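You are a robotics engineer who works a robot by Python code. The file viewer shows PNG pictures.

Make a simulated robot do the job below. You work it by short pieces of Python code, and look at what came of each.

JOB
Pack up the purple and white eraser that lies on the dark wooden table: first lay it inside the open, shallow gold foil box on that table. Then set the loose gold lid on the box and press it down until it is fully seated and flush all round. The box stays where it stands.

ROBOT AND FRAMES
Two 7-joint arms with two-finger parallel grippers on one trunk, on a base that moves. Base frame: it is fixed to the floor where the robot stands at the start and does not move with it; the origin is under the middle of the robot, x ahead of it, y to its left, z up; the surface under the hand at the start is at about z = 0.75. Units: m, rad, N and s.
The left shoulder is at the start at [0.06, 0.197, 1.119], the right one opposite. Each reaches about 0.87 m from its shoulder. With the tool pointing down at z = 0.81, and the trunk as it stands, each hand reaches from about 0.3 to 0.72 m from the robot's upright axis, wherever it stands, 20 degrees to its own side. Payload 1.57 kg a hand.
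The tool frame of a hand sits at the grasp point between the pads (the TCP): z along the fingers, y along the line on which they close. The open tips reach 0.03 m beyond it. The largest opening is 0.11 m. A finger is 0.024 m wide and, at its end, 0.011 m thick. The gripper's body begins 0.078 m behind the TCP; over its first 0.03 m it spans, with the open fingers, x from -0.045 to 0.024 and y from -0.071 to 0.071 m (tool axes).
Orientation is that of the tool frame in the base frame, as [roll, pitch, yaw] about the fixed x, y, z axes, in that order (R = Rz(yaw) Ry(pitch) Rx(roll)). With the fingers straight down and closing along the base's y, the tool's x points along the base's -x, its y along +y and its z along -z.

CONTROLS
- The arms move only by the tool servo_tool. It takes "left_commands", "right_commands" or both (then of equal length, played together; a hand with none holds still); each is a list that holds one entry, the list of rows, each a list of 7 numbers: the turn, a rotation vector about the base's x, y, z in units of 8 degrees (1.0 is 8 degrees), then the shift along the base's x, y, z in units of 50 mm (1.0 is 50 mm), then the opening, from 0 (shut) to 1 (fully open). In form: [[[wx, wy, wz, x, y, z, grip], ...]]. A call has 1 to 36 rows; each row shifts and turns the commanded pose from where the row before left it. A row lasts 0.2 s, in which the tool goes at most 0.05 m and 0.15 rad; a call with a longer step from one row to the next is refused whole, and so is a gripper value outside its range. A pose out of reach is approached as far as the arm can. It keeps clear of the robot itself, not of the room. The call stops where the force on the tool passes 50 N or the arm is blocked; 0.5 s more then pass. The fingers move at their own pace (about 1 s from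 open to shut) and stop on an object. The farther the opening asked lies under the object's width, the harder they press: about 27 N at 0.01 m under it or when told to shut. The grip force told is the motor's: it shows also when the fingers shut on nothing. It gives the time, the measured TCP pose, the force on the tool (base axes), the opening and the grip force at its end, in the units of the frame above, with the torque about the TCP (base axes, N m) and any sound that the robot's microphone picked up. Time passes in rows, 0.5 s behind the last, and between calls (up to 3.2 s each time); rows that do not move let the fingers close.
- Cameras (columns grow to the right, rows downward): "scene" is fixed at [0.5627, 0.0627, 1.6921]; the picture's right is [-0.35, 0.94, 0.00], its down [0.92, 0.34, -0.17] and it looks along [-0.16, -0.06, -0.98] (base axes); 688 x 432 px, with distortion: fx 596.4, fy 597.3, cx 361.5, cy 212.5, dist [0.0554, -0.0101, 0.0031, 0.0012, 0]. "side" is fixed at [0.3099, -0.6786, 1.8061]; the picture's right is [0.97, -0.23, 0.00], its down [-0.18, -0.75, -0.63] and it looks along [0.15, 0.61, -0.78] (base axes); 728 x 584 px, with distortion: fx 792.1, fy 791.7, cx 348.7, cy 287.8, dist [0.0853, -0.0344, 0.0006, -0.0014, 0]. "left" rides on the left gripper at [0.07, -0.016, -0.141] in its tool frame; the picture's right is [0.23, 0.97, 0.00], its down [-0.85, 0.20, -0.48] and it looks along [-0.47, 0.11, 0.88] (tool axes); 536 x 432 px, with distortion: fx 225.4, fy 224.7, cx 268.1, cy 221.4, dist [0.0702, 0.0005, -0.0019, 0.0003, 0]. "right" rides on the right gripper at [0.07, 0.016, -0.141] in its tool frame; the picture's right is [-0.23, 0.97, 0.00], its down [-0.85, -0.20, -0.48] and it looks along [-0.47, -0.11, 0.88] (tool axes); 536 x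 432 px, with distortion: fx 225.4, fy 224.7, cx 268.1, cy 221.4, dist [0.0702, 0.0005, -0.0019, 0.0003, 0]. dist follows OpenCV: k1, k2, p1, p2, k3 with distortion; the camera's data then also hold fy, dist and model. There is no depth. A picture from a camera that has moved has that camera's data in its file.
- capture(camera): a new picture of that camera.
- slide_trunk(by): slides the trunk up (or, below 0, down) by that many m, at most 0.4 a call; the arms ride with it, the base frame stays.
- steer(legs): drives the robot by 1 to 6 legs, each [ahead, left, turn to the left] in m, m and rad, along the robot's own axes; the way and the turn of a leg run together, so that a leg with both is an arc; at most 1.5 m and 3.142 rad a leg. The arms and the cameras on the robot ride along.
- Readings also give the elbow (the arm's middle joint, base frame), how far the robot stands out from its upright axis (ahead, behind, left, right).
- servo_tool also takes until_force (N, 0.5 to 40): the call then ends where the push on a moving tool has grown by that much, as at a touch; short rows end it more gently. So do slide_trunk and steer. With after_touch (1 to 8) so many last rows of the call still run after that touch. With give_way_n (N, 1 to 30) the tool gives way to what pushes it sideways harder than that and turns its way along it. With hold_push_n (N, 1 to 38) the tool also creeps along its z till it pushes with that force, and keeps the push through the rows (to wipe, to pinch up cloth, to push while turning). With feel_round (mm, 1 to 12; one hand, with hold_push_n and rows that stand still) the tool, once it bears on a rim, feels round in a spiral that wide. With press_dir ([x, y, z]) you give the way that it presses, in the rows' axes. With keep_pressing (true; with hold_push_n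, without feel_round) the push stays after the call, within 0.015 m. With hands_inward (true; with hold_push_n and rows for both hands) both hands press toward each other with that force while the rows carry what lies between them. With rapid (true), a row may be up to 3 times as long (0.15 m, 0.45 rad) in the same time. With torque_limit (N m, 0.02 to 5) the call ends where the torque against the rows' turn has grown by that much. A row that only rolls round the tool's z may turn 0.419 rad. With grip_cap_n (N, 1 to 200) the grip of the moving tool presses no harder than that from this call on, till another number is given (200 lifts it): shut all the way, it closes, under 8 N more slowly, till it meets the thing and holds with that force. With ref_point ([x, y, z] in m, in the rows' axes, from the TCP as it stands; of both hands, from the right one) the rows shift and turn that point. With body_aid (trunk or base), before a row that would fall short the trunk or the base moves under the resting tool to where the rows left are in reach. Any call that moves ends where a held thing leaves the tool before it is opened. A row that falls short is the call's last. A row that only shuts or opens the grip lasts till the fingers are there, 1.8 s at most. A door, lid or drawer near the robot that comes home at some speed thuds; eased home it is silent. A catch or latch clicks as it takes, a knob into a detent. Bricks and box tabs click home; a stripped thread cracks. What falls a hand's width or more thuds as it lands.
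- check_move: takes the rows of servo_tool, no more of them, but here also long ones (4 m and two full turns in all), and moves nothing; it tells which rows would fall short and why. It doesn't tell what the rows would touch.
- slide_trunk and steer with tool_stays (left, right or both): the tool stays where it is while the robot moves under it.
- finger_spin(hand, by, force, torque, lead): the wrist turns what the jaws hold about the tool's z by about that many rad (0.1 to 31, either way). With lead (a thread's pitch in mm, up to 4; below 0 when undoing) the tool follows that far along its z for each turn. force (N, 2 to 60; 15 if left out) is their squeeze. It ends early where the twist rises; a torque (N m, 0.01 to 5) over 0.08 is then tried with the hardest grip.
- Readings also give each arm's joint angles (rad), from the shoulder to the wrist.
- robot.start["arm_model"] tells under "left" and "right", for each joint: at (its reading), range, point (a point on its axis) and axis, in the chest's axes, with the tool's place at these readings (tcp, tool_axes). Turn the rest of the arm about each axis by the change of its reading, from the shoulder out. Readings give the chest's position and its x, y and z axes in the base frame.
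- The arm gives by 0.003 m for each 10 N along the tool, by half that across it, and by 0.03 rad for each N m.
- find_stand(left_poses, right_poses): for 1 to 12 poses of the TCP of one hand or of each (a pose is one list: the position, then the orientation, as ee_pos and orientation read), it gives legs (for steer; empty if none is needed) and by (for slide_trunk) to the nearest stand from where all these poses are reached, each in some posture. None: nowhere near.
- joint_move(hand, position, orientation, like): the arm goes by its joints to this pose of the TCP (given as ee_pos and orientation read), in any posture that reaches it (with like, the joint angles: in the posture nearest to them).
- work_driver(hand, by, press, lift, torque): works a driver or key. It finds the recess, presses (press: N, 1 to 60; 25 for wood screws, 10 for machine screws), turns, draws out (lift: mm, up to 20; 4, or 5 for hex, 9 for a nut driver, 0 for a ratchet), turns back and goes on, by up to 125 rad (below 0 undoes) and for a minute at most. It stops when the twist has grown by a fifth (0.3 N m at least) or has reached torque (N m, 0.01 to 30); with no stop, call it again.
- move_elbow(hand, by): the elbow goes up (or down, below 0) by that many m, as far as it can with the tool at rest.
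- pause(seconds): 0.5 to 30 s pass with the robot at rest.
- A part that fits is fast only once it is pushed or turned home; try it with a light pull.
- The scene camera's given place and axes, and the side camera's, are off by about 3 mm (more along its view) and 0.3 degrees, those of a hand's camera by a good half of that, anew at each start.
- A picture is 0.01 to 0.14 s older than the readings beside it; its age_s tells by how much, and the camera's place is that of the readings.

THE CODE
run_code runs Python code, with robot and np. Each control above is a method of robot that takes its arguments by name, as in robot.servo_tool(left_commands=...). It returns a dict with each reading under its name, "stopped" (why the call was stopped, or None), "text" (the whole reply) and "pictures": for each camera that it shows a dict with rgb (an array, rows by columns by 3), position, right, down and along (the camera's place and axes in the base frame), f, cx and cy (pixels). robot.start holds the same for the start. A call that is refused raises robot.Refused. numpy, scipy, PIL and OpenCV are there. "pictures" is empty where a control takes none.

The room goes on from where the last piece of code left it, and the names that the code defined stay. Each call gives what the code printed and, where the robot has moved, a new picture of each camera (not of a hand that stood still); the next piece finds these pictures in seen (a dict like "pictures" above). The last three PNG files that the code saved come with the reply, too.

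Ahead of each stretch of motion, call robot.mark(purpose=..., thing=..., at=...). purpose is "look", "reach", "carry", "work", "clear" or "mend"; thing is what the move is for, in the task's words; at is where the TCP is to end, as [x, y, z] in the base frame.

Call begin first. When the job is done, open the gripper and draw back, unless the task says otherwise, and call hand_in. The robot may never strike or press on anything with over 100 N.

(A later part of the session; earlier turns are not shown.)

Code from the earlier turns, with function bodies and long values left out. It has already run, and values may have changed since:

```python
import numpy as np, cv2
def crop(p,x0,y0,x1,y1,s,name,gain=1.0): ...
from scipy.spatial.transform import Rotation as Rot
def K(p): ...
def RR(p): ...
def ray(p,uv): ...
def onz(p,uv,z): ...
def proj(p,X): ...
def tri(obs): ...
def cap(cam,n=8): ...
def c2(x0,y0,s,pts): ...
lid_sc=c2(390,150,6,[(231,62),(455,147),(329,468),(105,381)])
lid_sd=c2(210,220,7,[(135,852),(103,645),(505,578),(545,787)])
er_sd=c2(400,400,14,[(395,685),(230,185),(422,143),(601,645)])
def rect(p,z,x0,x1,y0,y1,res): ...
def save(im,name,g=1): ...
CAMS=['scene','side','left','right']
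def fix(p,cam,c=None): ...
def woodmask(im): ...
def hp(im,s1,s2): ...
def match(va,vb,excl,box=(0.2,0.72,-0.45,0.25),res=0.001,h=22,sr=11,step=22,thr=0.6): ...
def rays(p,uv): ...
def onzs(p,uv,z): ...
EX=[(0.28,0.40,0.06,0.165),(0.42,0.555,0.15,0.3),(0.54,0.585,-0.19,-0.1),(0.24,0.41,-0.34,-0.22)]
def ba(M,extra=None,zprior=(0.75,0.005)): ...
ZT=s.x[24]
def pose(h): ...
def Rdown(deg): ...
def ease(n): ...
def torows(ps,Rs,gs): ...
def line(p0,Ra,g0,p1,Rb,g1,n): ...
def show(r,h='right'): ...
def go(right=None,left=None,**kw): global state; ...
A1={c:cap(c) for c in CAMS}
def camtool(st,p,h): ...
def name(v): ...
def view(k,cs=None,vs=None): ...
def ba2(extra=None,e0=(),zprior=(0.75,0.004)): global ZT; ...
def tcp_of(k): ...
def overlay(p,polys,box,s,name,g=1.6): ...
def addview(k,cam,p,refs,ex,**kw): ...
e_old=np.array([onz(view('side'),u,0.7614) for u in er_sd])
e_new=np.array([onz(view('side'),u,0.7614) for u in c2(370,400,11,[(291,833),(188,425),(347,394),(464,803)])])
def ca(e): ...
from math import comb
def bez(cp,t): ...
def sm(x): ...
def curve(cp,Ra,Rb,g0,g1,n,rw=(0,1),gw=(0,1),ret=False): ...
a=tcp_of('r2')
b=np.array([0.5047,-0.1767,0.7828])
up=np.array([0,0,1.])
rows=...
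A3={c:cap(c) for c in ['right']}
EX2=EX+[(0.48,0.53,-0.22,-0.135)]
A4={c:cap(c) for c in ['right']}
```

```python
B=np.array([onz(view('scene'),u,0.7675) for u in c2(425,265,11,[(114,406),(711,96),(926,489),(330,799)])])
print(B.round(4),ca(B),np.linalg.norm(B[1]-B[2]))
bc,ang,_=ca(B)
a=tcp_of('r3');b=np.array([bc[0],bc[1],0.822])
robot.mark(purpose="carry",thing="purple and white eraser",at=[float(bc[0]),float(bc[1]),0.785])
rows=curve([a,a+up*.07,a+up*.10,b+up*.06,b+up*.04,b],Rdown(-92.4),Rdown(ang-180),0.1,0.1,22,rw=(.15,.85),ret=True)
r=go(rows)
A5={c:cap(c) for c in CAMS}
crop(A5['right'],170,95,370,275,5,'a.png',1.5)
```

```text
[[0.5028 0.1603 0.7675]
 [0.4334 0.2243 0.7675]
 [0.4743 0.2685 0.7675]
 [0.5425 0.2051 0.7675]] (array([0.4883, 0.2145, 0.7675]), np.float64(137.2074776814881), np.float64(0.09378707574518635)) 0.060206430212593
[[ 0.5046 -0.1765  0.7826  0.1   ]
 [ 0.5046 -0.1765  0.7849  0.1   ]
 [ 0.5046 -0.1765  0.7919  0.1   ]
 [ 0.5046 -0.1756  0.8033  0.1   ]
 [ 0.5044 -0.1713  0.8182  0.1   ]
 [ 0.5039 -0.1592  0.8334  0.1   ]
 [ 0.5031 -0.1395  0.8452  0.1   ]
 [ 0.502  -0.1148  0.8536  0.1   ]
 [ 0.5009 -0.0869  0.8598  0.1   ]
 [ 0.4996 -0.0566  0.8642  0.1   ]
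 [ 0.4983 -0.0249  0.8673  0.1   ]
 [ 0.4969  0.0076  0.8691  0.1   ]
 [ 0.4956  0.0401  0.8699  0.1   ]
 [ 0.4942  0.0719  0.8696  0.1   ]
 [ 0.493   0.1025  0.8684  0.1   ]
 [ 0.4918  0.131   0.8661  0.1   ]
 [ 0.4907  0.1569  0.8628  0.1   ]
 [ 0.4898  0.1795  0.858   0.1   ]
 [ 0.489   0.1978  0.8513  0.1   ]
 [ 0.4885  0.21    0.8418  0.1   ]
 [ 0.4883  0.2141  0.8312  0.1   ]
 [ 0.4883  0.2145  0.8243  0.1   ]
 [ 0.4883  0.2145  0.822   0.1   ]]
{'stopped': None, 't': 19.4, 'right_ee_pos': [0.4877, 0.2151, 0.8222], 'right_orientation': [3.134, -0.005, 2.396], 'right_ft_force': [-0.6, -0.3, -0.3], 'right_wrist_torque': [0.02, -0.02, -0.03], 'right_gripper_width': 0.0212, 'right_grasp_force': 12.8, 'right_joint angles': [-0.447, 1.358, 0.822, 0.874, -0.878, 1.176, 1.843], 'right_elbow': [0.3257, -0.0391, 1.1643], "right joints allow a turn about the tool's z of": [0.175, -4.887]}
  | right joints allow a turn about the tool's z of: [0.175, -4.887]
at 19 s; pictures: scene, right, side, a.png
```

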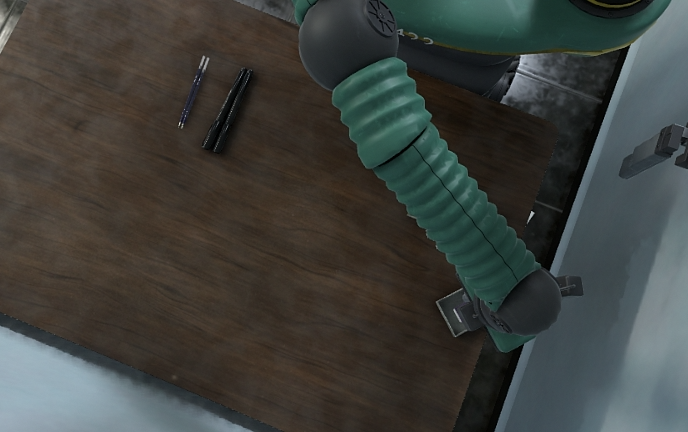

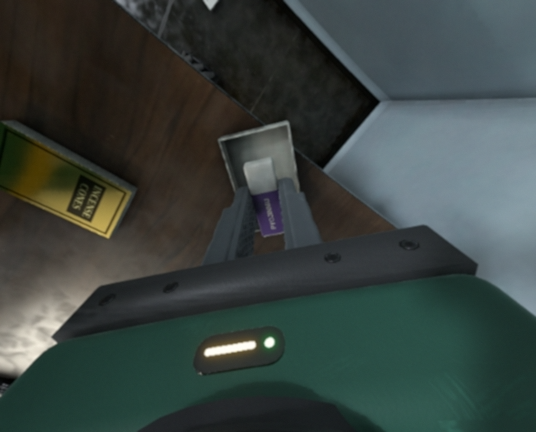

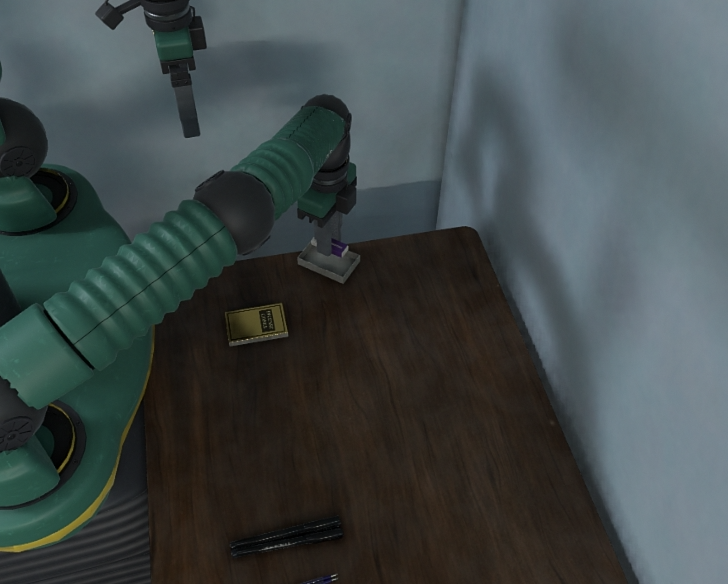

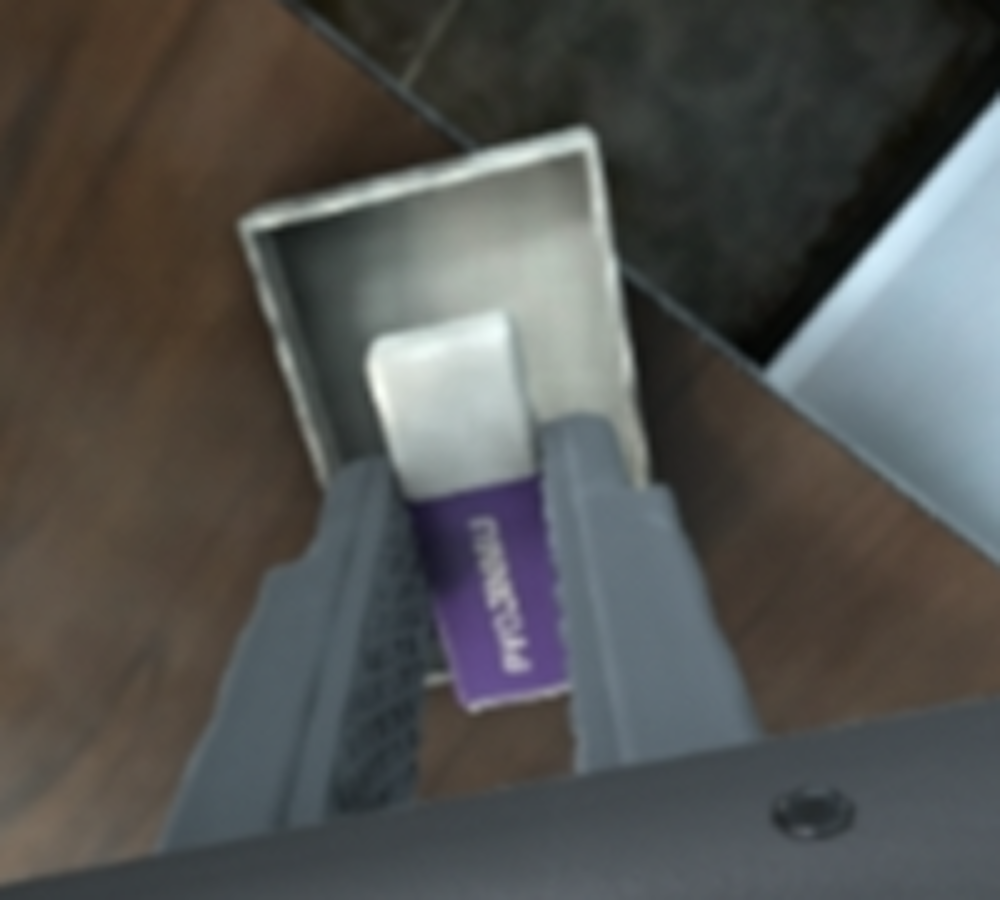

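```python
EX3=[(0.285,0.395,0.068,0.155),(0.44,0.54,0.17,0.3)]
addview('r5','right',A5['right'],['scene','l0','l1','side'],EX3+EX[2:],h=15,sr=7,step=12,box=(0.2,0.72,-0.1,0.25))
ba2();print(tcp_of('r5'))
def rectpts(cx,cy,ang,L,W,z):
    u=np.array([np.cos(ang),np.sin(ang),0]);v=np.array([-u[1],u[0],0]);c=np.array([cx,cy,z])
    return np.array([c-u*L/2+v*W/2,c+u*L/2+v*W/2,c+u*L/2-v*W/2,c-u*L/2-v*W/2])
B=np.array([onz(view('scene'),u,0.7675) for u in c2(425,265,11,[(114,406),(711,96),(926,489),(330,799)])]);print(ca(B))
bc,ang,_=ca(B)
polys=[(rectpts(bc[0],bc[1],np.radians(ang),.092,.059,z),col) for z,col in[(0.7675,(255,0,0)),(ZT,(0,255,0))]]
overlay(view('r5'),polys,(200,105,330,250),7,'a.png',1.3)
overlay(fix(A5['side'],'side'),polys,(285,220,375,295),12,'b.png',1.7)
crop(A5['right'],0,105,150,250,7,'c.png',1.6)
```

```text
scene 68; l0 63; l1 13; side 56; ZT 0.7495 0.0016
scene [-1.1  0.7  3.   2.7 -2.1 -0.6]
side [0.1 3.8 2.5 2.1 1.  1.3]
left [ 1.3  1.8  0.5  0.9 -2.8  0. ]
right [ 0.5  2.   1.9 -0.9 -4.3  1.2]
l0 [-0.   0.1 -0.8 -0.3 -0.3  0.8]
r0 [ 0.1 -0.8  0.2  1.4  0.8  1.6]
l1 [ 0.1  0.2 -0.3  0.9 -1.4 -0.8]
r1 [-0.3  0.4  1.7 -0.6 -0.8  0.7]
r2 [-0.3  0.3  0.7 -0.  -0.2 -0.3]
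r3 [-1.2 -0.2 -0.6  0.2  0.9  1.3]
r5 [-0.8  0.3 -0.9 -1.7 -3.7 -2.8]
[0.48889843 0.21481725 0.82385669]
(array([0.4882, 0.2148, 0.7675]), np.float64(137.22046387929922), np.float64(0.09382596057710665))
at 19 s; pictures: a.png, b.png, c.png
```

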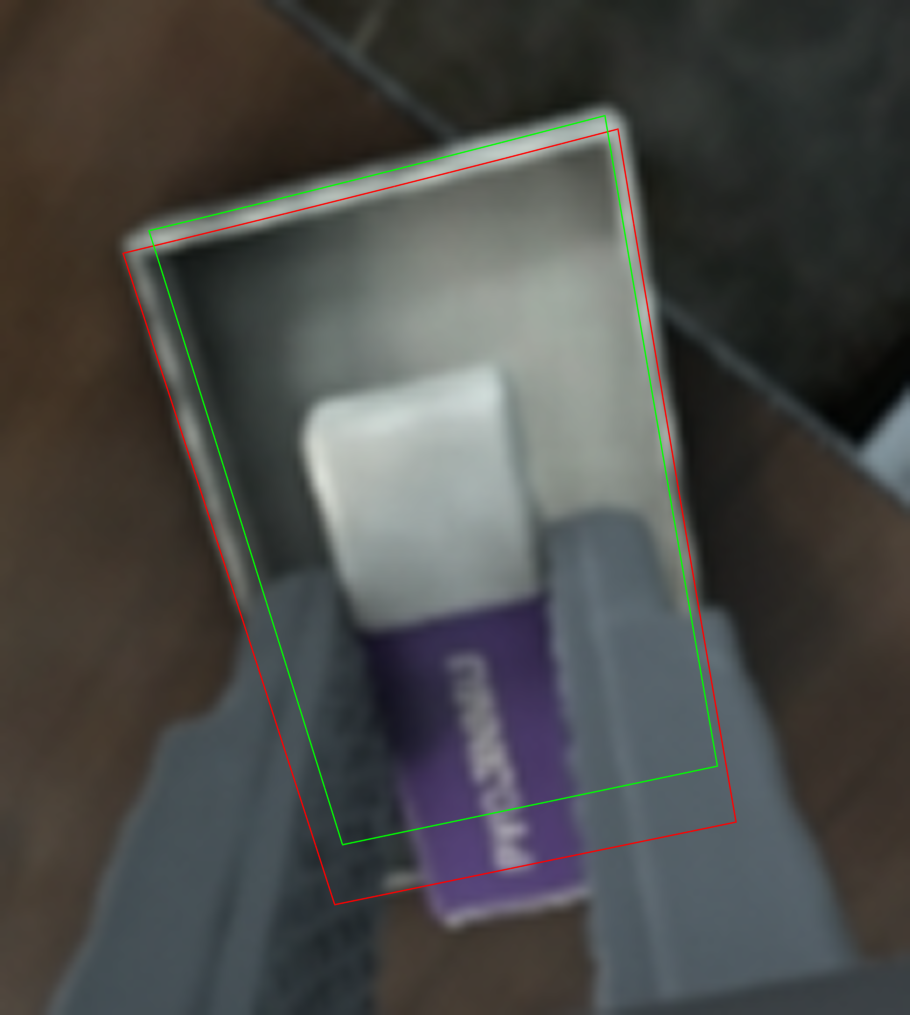

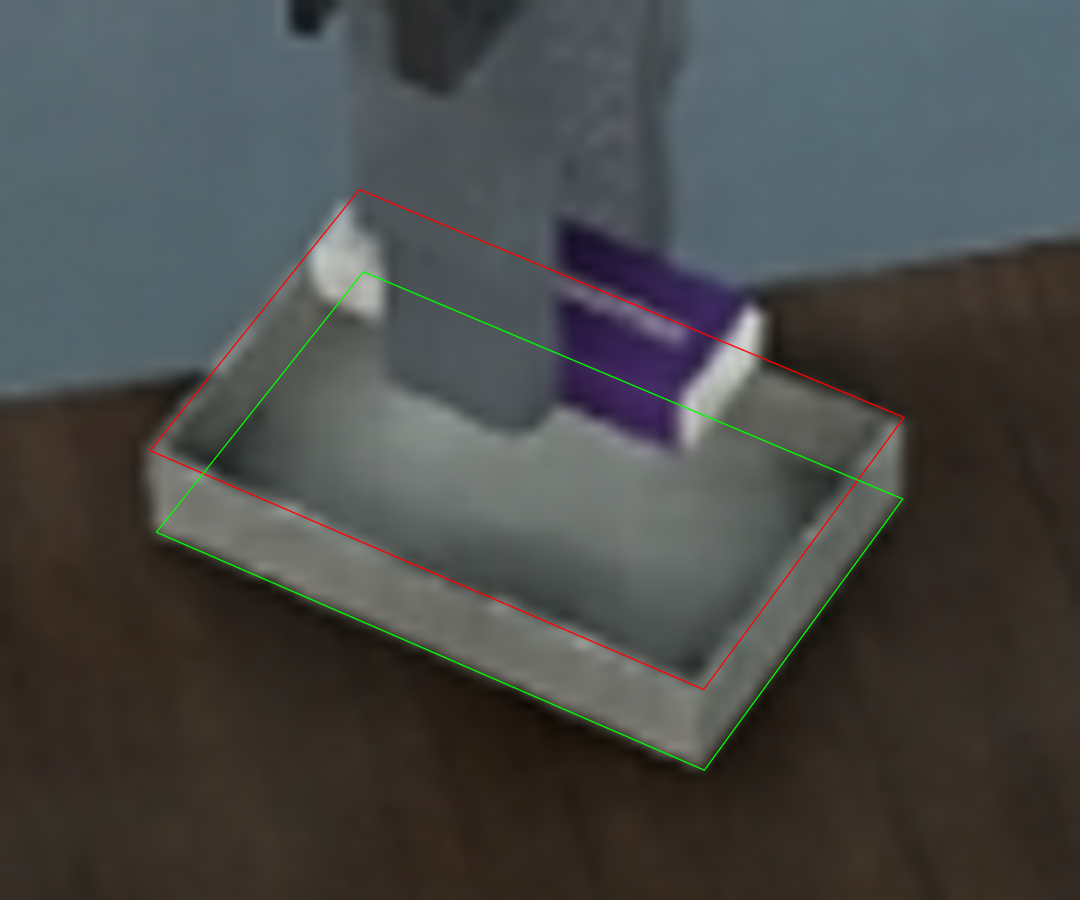

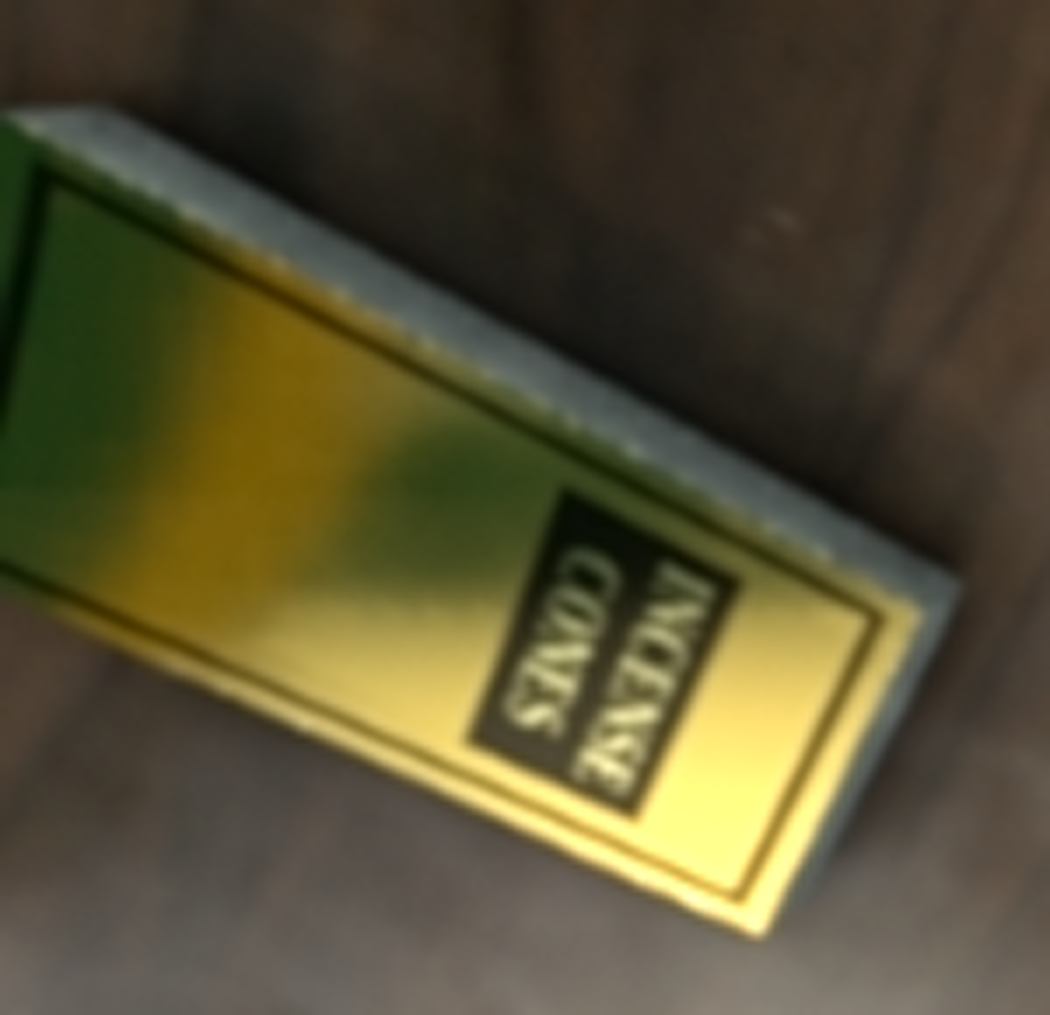

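```python
robot.mark(purpose="carry",thing="purple and white eraser",at=[0.488,0.215,0.784])
dz=[3,5,5,5,5,4.5,3.5,2.5,2,1.5,1,1,1,1,0.8]
rows=[[0,0,0,0,0,-d/50,0.1] for d in dz]
r=go(rows,until_force=2.0)
A6={c:cap(c) for c in ['right','side']}
crop(A6['right'],190,105,350,285,6,'a.png',1.4)
crop(A6['side'],285,220,375,295,12,'b.png',1.7)
```

```text
{'stopped': "stopped in row 14 (right hand): the force on the tool changed by as much as was asked; the commanded pose now lies on the row's line, as far along as the tool got", 't': 22.6, 'right_ee_pos': [0.4874, 0.2153, 0.7834], 'right_orientation': [3.134, -0.005, 2.396], 'right_ft_force': [-0.5, -0.3, 0.9], 'right_wrist_torque': [0.0, -0.03, 0.02], 'right_gripper_width': 0.0212, 'right_grasp_force': 13.5, 'right_joint angles': [-0.457, 1.447, 0.843, 0.822, -0.937, 1.148, 1.843], 'right_elbow': [0.3269, -0.0379, 1.1327], "right joints allow a turn about the tool's z of": [0.175, -4.887]}
  | right joints allow a turn about the tool's z of: [0.175, -4.887]
  | stopped in row 14 (right hand): the force on the tool changed by as much as was asked; the commanded pose now lies on the row's line, as far along as the tool got
at 23 s; pictures: scene, right, side, a.png, b.png
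```

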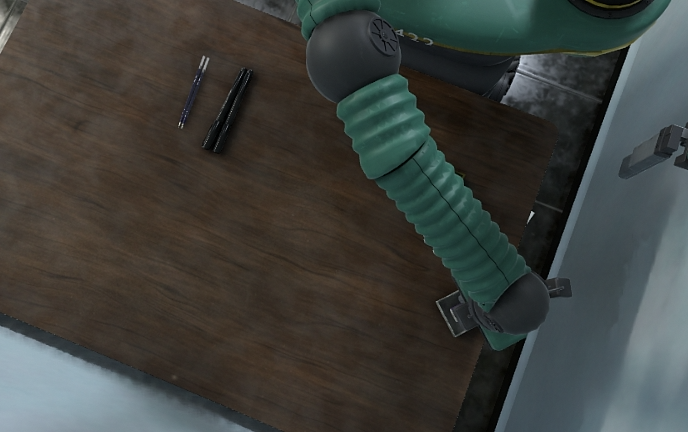

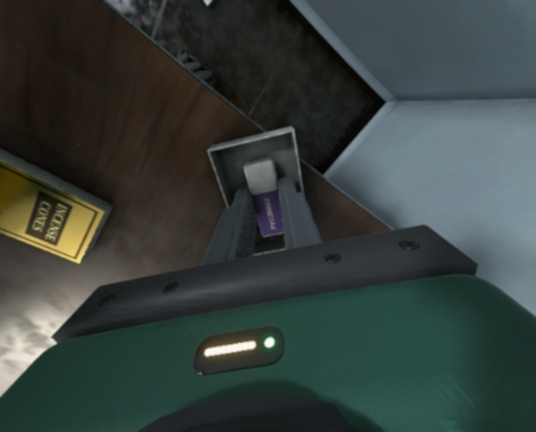

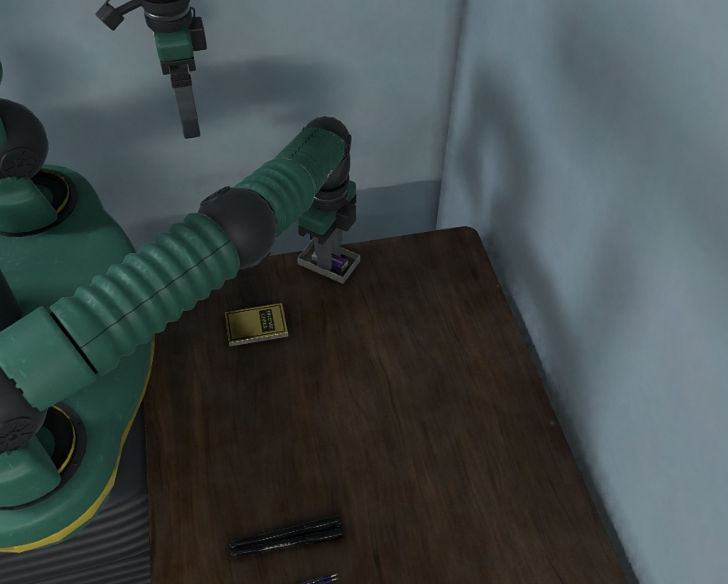

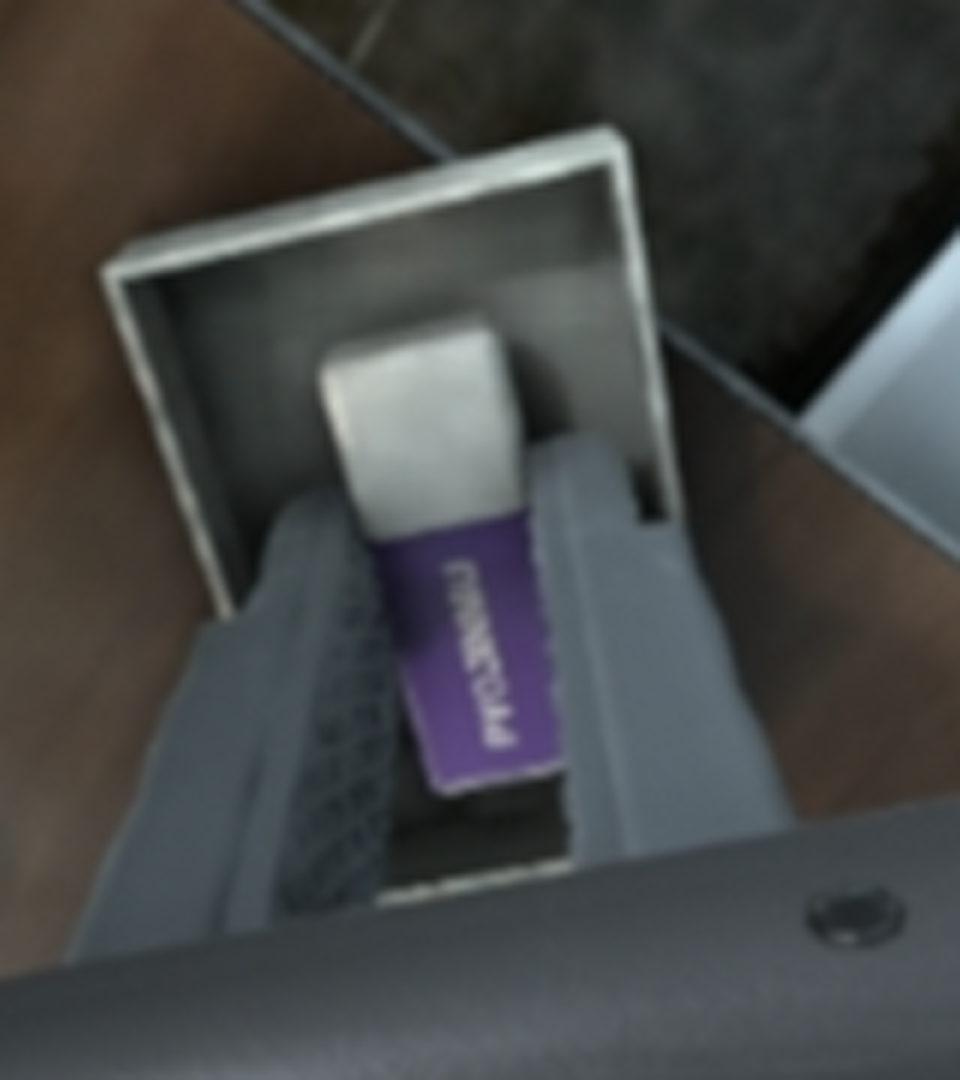

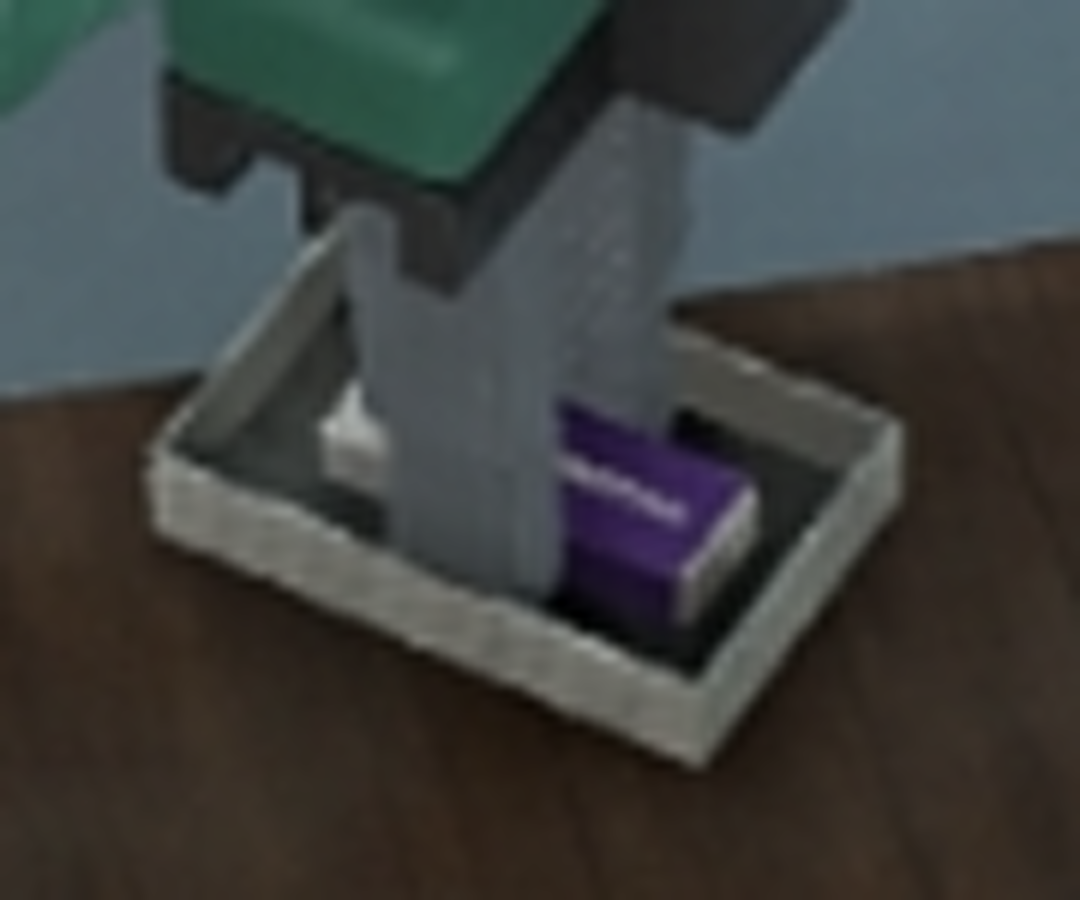

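```python
addview('r6','right',A6['right'],['scene','l0','side','r5'],EX3+EX[2:],h=15,sr=7,step=12,box=(0.2,0.72,-0.1,0.25))
ba2();print(tcp_of('r5'),tcp_of('r6'))
Lp=np.array([tri([(view('scene'),a),(view('side'),b)])[0] for a,b in zip(lid_sc,lid_sd)]);print(Lp.round(4),ca(Lp[[1,2,3,0]]))
ims=[rect(q,0.7612,0.285,0.40,0.06,0.155,0.00025)*g for q,g in [(view('scene'),1.6),(view('side'),1.8),(view('l1'),2),(view('l0'),1.8),(view('r5'),1.4),(view('r6'),1.4)]]
save(np.vstack([np.hstack(ims[:3]),np.hstack(ims[3:])]),'a.png')
```

```text
scene 39; l0 41; side 35; r5 46; ZT 0.7496 0.0015
scene [-1.2  0.7  3.3  2.6 -2.1 -0.5]
side [0.2 4.  3.  2.  1.1 1.4]
left [ 1.   1.8  0.5  0.9 -2.9  0. ]
right [ 0.6  2.1  1.7 -0.8 -5.   1.2]
l0 [-0.   0.1 -0.9 -0.2 -0.4  0.8]
r0 [-0.  -0.8  0.4  1.3  1.5  1.7]
l1 [ 0.1  0.2 -0.3  0.9 -1.4 -0.8]
r1 [-0.3  0.4  1.8 -0.5 -0.2  0.8]
r2 [-0.4  0.3  0.9  0.1  0.3 -0.2]
r3 [-1.2 -0.2 -0.5  0.3  1.5  1.4]
r5 [-1.   0.4 -0.7 -1.7 -3.2 -2.8]
r6 [-0.3 -0.5 -0.5  0.  -3.3 -0.4]
[0.48884839 0.21452764 0.82378663] [0.48852498 0.21599218 0.78438172]
[[0.2949 0.0779 0.7626]
 [0.2956 0.1413 0.7596]
 [0.3902 0.1374 0.7621]
 [0.3884 0.075  0.7617]] (array([0.3423, 0.1079, 0.7615]), np.float64(-2.068415726140111), np.float64(0.0940651835314006))
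at 23 s; pictures: a.png
```

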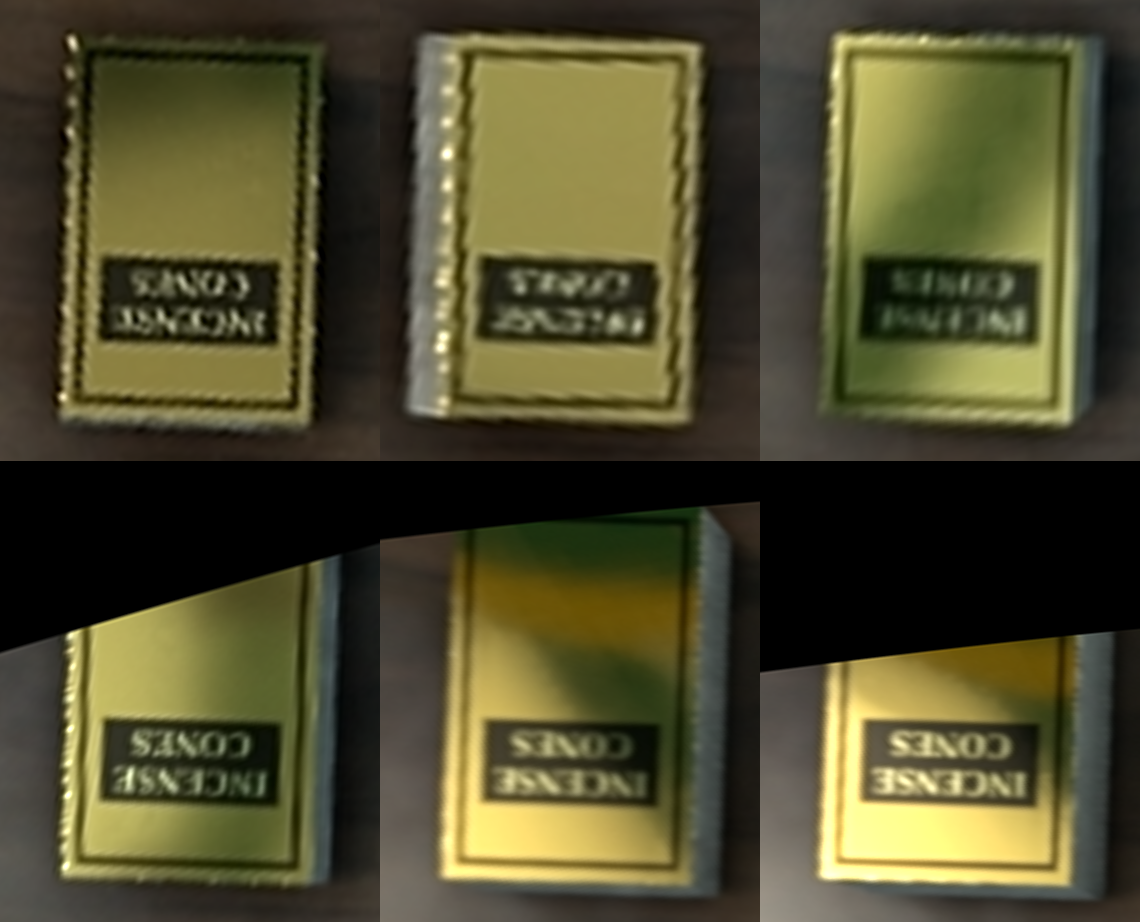

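```python
a=(tcp_of('r6')+pose('right')[0])/2;b=np.array([0.3423,0.1079,0.7825])
robot.mark(purpose="clear",thing="purple and white eraser",at=list(map(float,a)))
r=go([[0,0,0,0,0,0,0.25]]*2)
if 0.025<r['right_gripper_width']<0.031:
    robot.mark(purpose="reach",thing="gold lid",at=list(b))
    rows=curve([a,a+up*.05,a+up*.07,a+up*.08,b+up*.08,b+up*.07,b+up*.05,b],pose('right')[1],Rdown(-1.9),0.25,0.77,20,rw=(.25,.75),gw=(.3,.65),ret=True)
    r=go(rows)
A7={c:cap(c) for c in CAMS}
crop(A7['right'],170,95,370,275,5,'a.png',1.5)
crop(A7['scene'],425,265,520,345,11,'b.png',1.3)
```

```text
{'stopped': None, 't': 24.0, 'right_ee_pos': [0.4882, 0.2149, 0.7832], 'right_orientation': [3.137, -0.006, 2.394], 'right_ft_force': [0.4, -0.4, 0.5], 'right_mean force': [-0.18, 0.16, -0.17], 'right_wrist_torque': [-0.02, -0.02, -0.03], 'right_gripper_width': 0.0269, 'right_grasp_force': 0.0, 'right_joint angles': [-0.459, 1.445, 0.841, 0.824, -0.937, 1.15, 1.843], 'right_elbow': [0.3269, -0.0379, 1.1327], "right joints allow a turn about the tool's z of": [0.175, -4.887]}
  | right joints allow a turn about the tool's z of: [0.175, -4.887]
[[0.488  0.2156 0.7839 0.25  ]
 [0.488  0.2156 0.7856 0.25  ]
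 [0.488  0.2156 0.7908 0.25  ]
 [0.4879 0.2156 0.7992 0.25  ]
 [0.4877 0.2154 0.8108 0.25  ]
 [0.486  0.2142 0.825  0.25  ]
 [0.4791 0.2091 0.8391 0.25  ]
 [0.4658 0.1993 0.8479 0.2788]
 [0.4499 0.1875 0.8526 0.3531]
 [0.4327 0.1748 0.8548 0.4547]
 [0.415  0.1617 0.8554 0.5653]
 [0.3973 0.1486 0.8545 0.6669]
 [0.3801 0.1359 0.8518 0.7412]
 [0.3642 0.1241 0.8469 0.77  ]
 [0.3511 0.1144 0.8378 0.77  ]
 [0.3442 0.1093 0.8236 0.77  ]
 [0.3426 0.1081 0.8094 0.77  ]
 [0.3423 0.1079 0.7978 0.77  ]
 [0.3423 0.1079 0.7894 0.77  ]
 [0.3423 0.1079 0.7842 0.77  ]
 [0.3423 0.1079 0.7825 0.77  ]]
{'stopped': None, 't': 28.3, 'right_ee_pos': [0.3418, 0.1064, 0.7828], 'right_orientation': [3.141, 0.001, 3.108], 'right_ft_force': [0.1, 0.6, -0.5], 'right_wrist_torque': [0.01, -0.02, 0.02], 'right_gripper_width': 0.0846, 'right_grasp_force': 0.0, 'right_joint angles': [-0.162, 1.098, 0.836, 1.887, -1.218, 0.782, 1.754], 'right_elbow': [0.3413, -0.1251, 1.2364], "right joints allow a turn about the tool's z of": [1.396, -4.712]}
  | right joints allow a turn about the tool's z of: [1.396, -4.712]
at 28 s; pictures: scene, right, side, a.png, b.png
```

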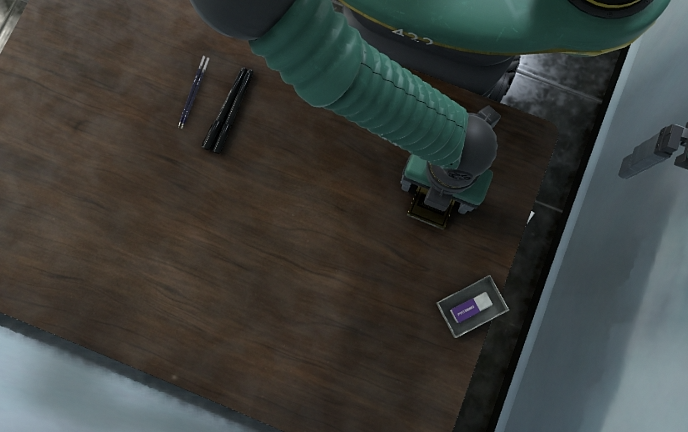

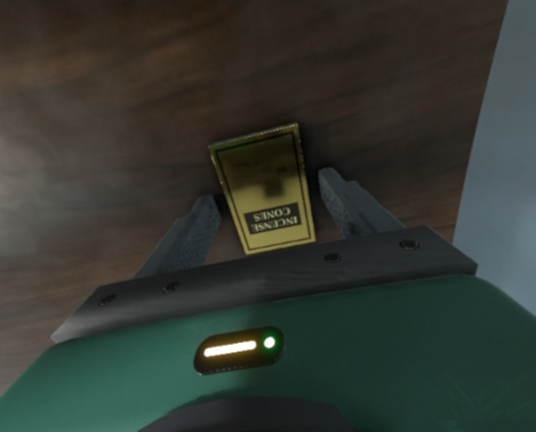

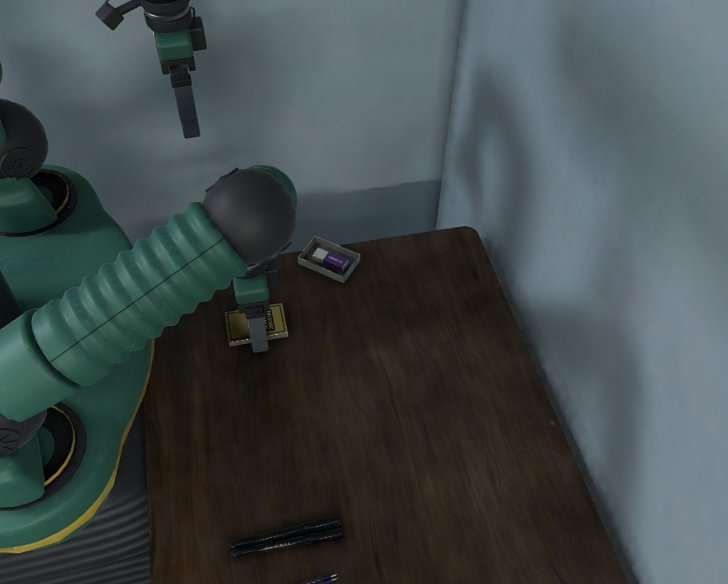

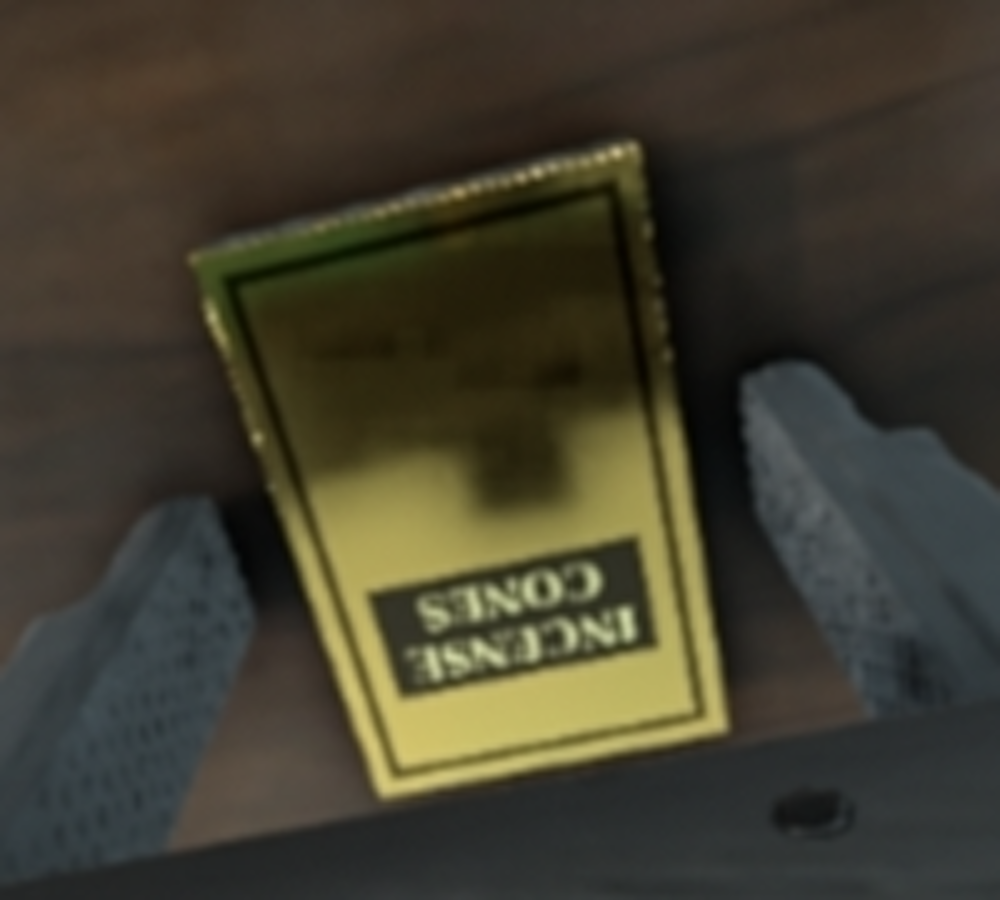

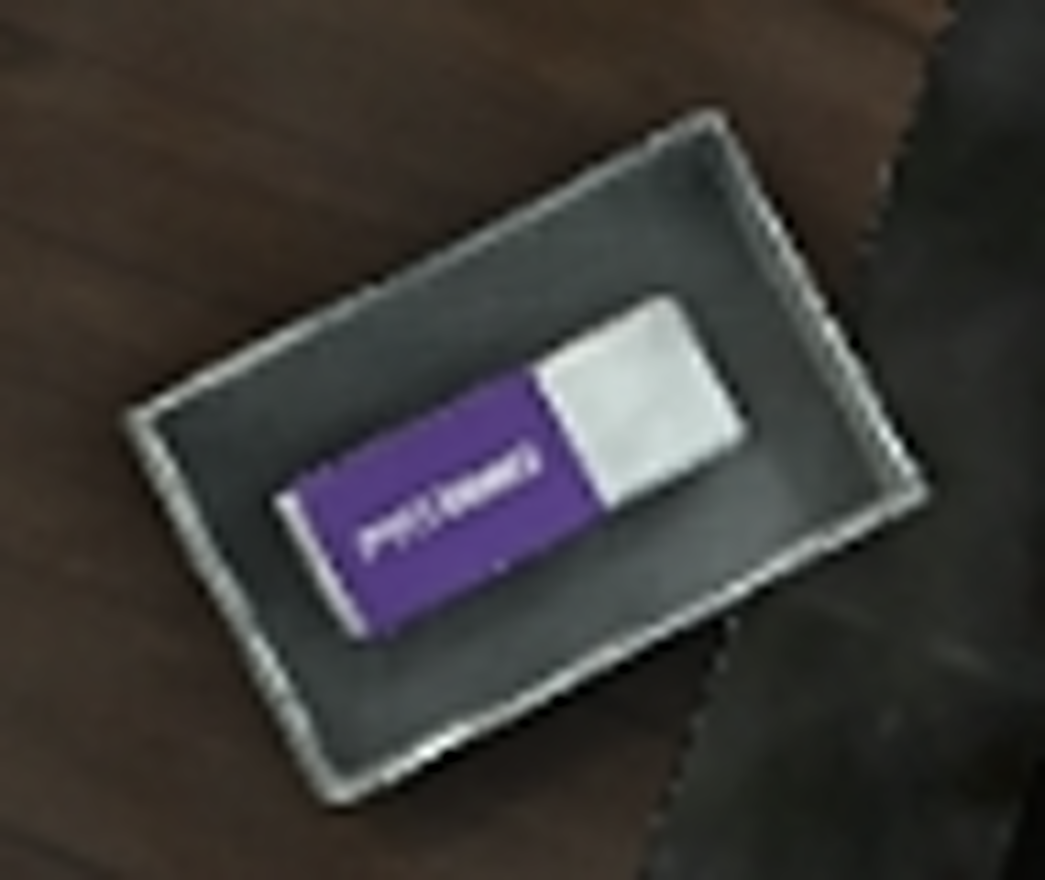

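```python
addview('r7','right',A7['right'],['scene','l0','l1','side','r0'],EX3+EX[2:],h=15,sr=7,step=14,box=(0.18,0.6,-0.15,0.25))
ba2();print(tcp_of('r7'))
t=tcp_of('r7');print(b-t)
robot.mark(purpose="reach",thing="gold lid",at=list(b))
r=go([[0,0,0,0,0,0,0.46]]*3,grip_cap_n=14)
A8={c:cap(c,12) for c in ['right','side']}
crop(A8['right'],170,95,370,275,5,'a.png',1.5)
```

```text
scene 80; l0 6; l1 31; side 80; r0 9; ZT 0.7497 0.0015
scene [-1.5  0.4  3.5  2.9 -2.2 -0.4]
side [0.2 4.2 3.2 1.9 1.2 1.5]
left [ 0.8  1.7  0.4  1.  -3.1 -0. ]
right [ 0.5  2.2  1.8 -1.1 -4.8  1.3]
l0 [-0.1  0.1 -0.8 -0.3 -0.4  0.9]
r0 [-0.1 -0.9  0.3  1.4  1.2  1.7]
l1 [ 0.   0.2 -0.3  0.9 -1.5 -0.9]
r1 [-0.3  0.4  1.8 -0.4 -0.4  0.8]
r2 [-0.4  0.3  0.8  0.2  0.2 -0.2]
r3 [-1.2 -0.2 -0.5  0.4  1.3  1.4]
r5 [-1.1  0.4 -0.8 -1.4 -3.4 -2.8]
r6 [-0.4 -0.5 -0.6  0.1 -3.3 -0.4]
r7 [-0.6 -0.1  0.5 -1.   0.9  0. ]
[0.34235038 0.10747066 0.78330699]
[-5.03800245e-05  4.29337962e-04 -8.06987655e-04]
{'stopped': None, 't': 30.1, 'right_ee_pos': [0.3421, 0.1067, 0.7832], 'right_orientation': [-3.137, 0.0, 3.107], 'right_ft_force': [0.5, 1.7, 1.0], 'right_mean force': [0.18, 0.09, 0.42], 'right_wrist_torque': [-0.02, 0.04, -0.01], 'right_gripper_width': 0.0613, 'right_grasp_force': 13.3, 'right_joint angles': [-0.164, 1.1, 0.836, 1.881, -1.211, 0.787, 1.747], 'right_elbow': [0.3387, -0.1243, 1.2399], "right joints allow a turn about the tool's z of": [1.396, -4.712]}
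  | right joints allow a turn about the tool's z of: [1.396, -4.712]
at 30 s; pictures: scene, right, side, a.png
```

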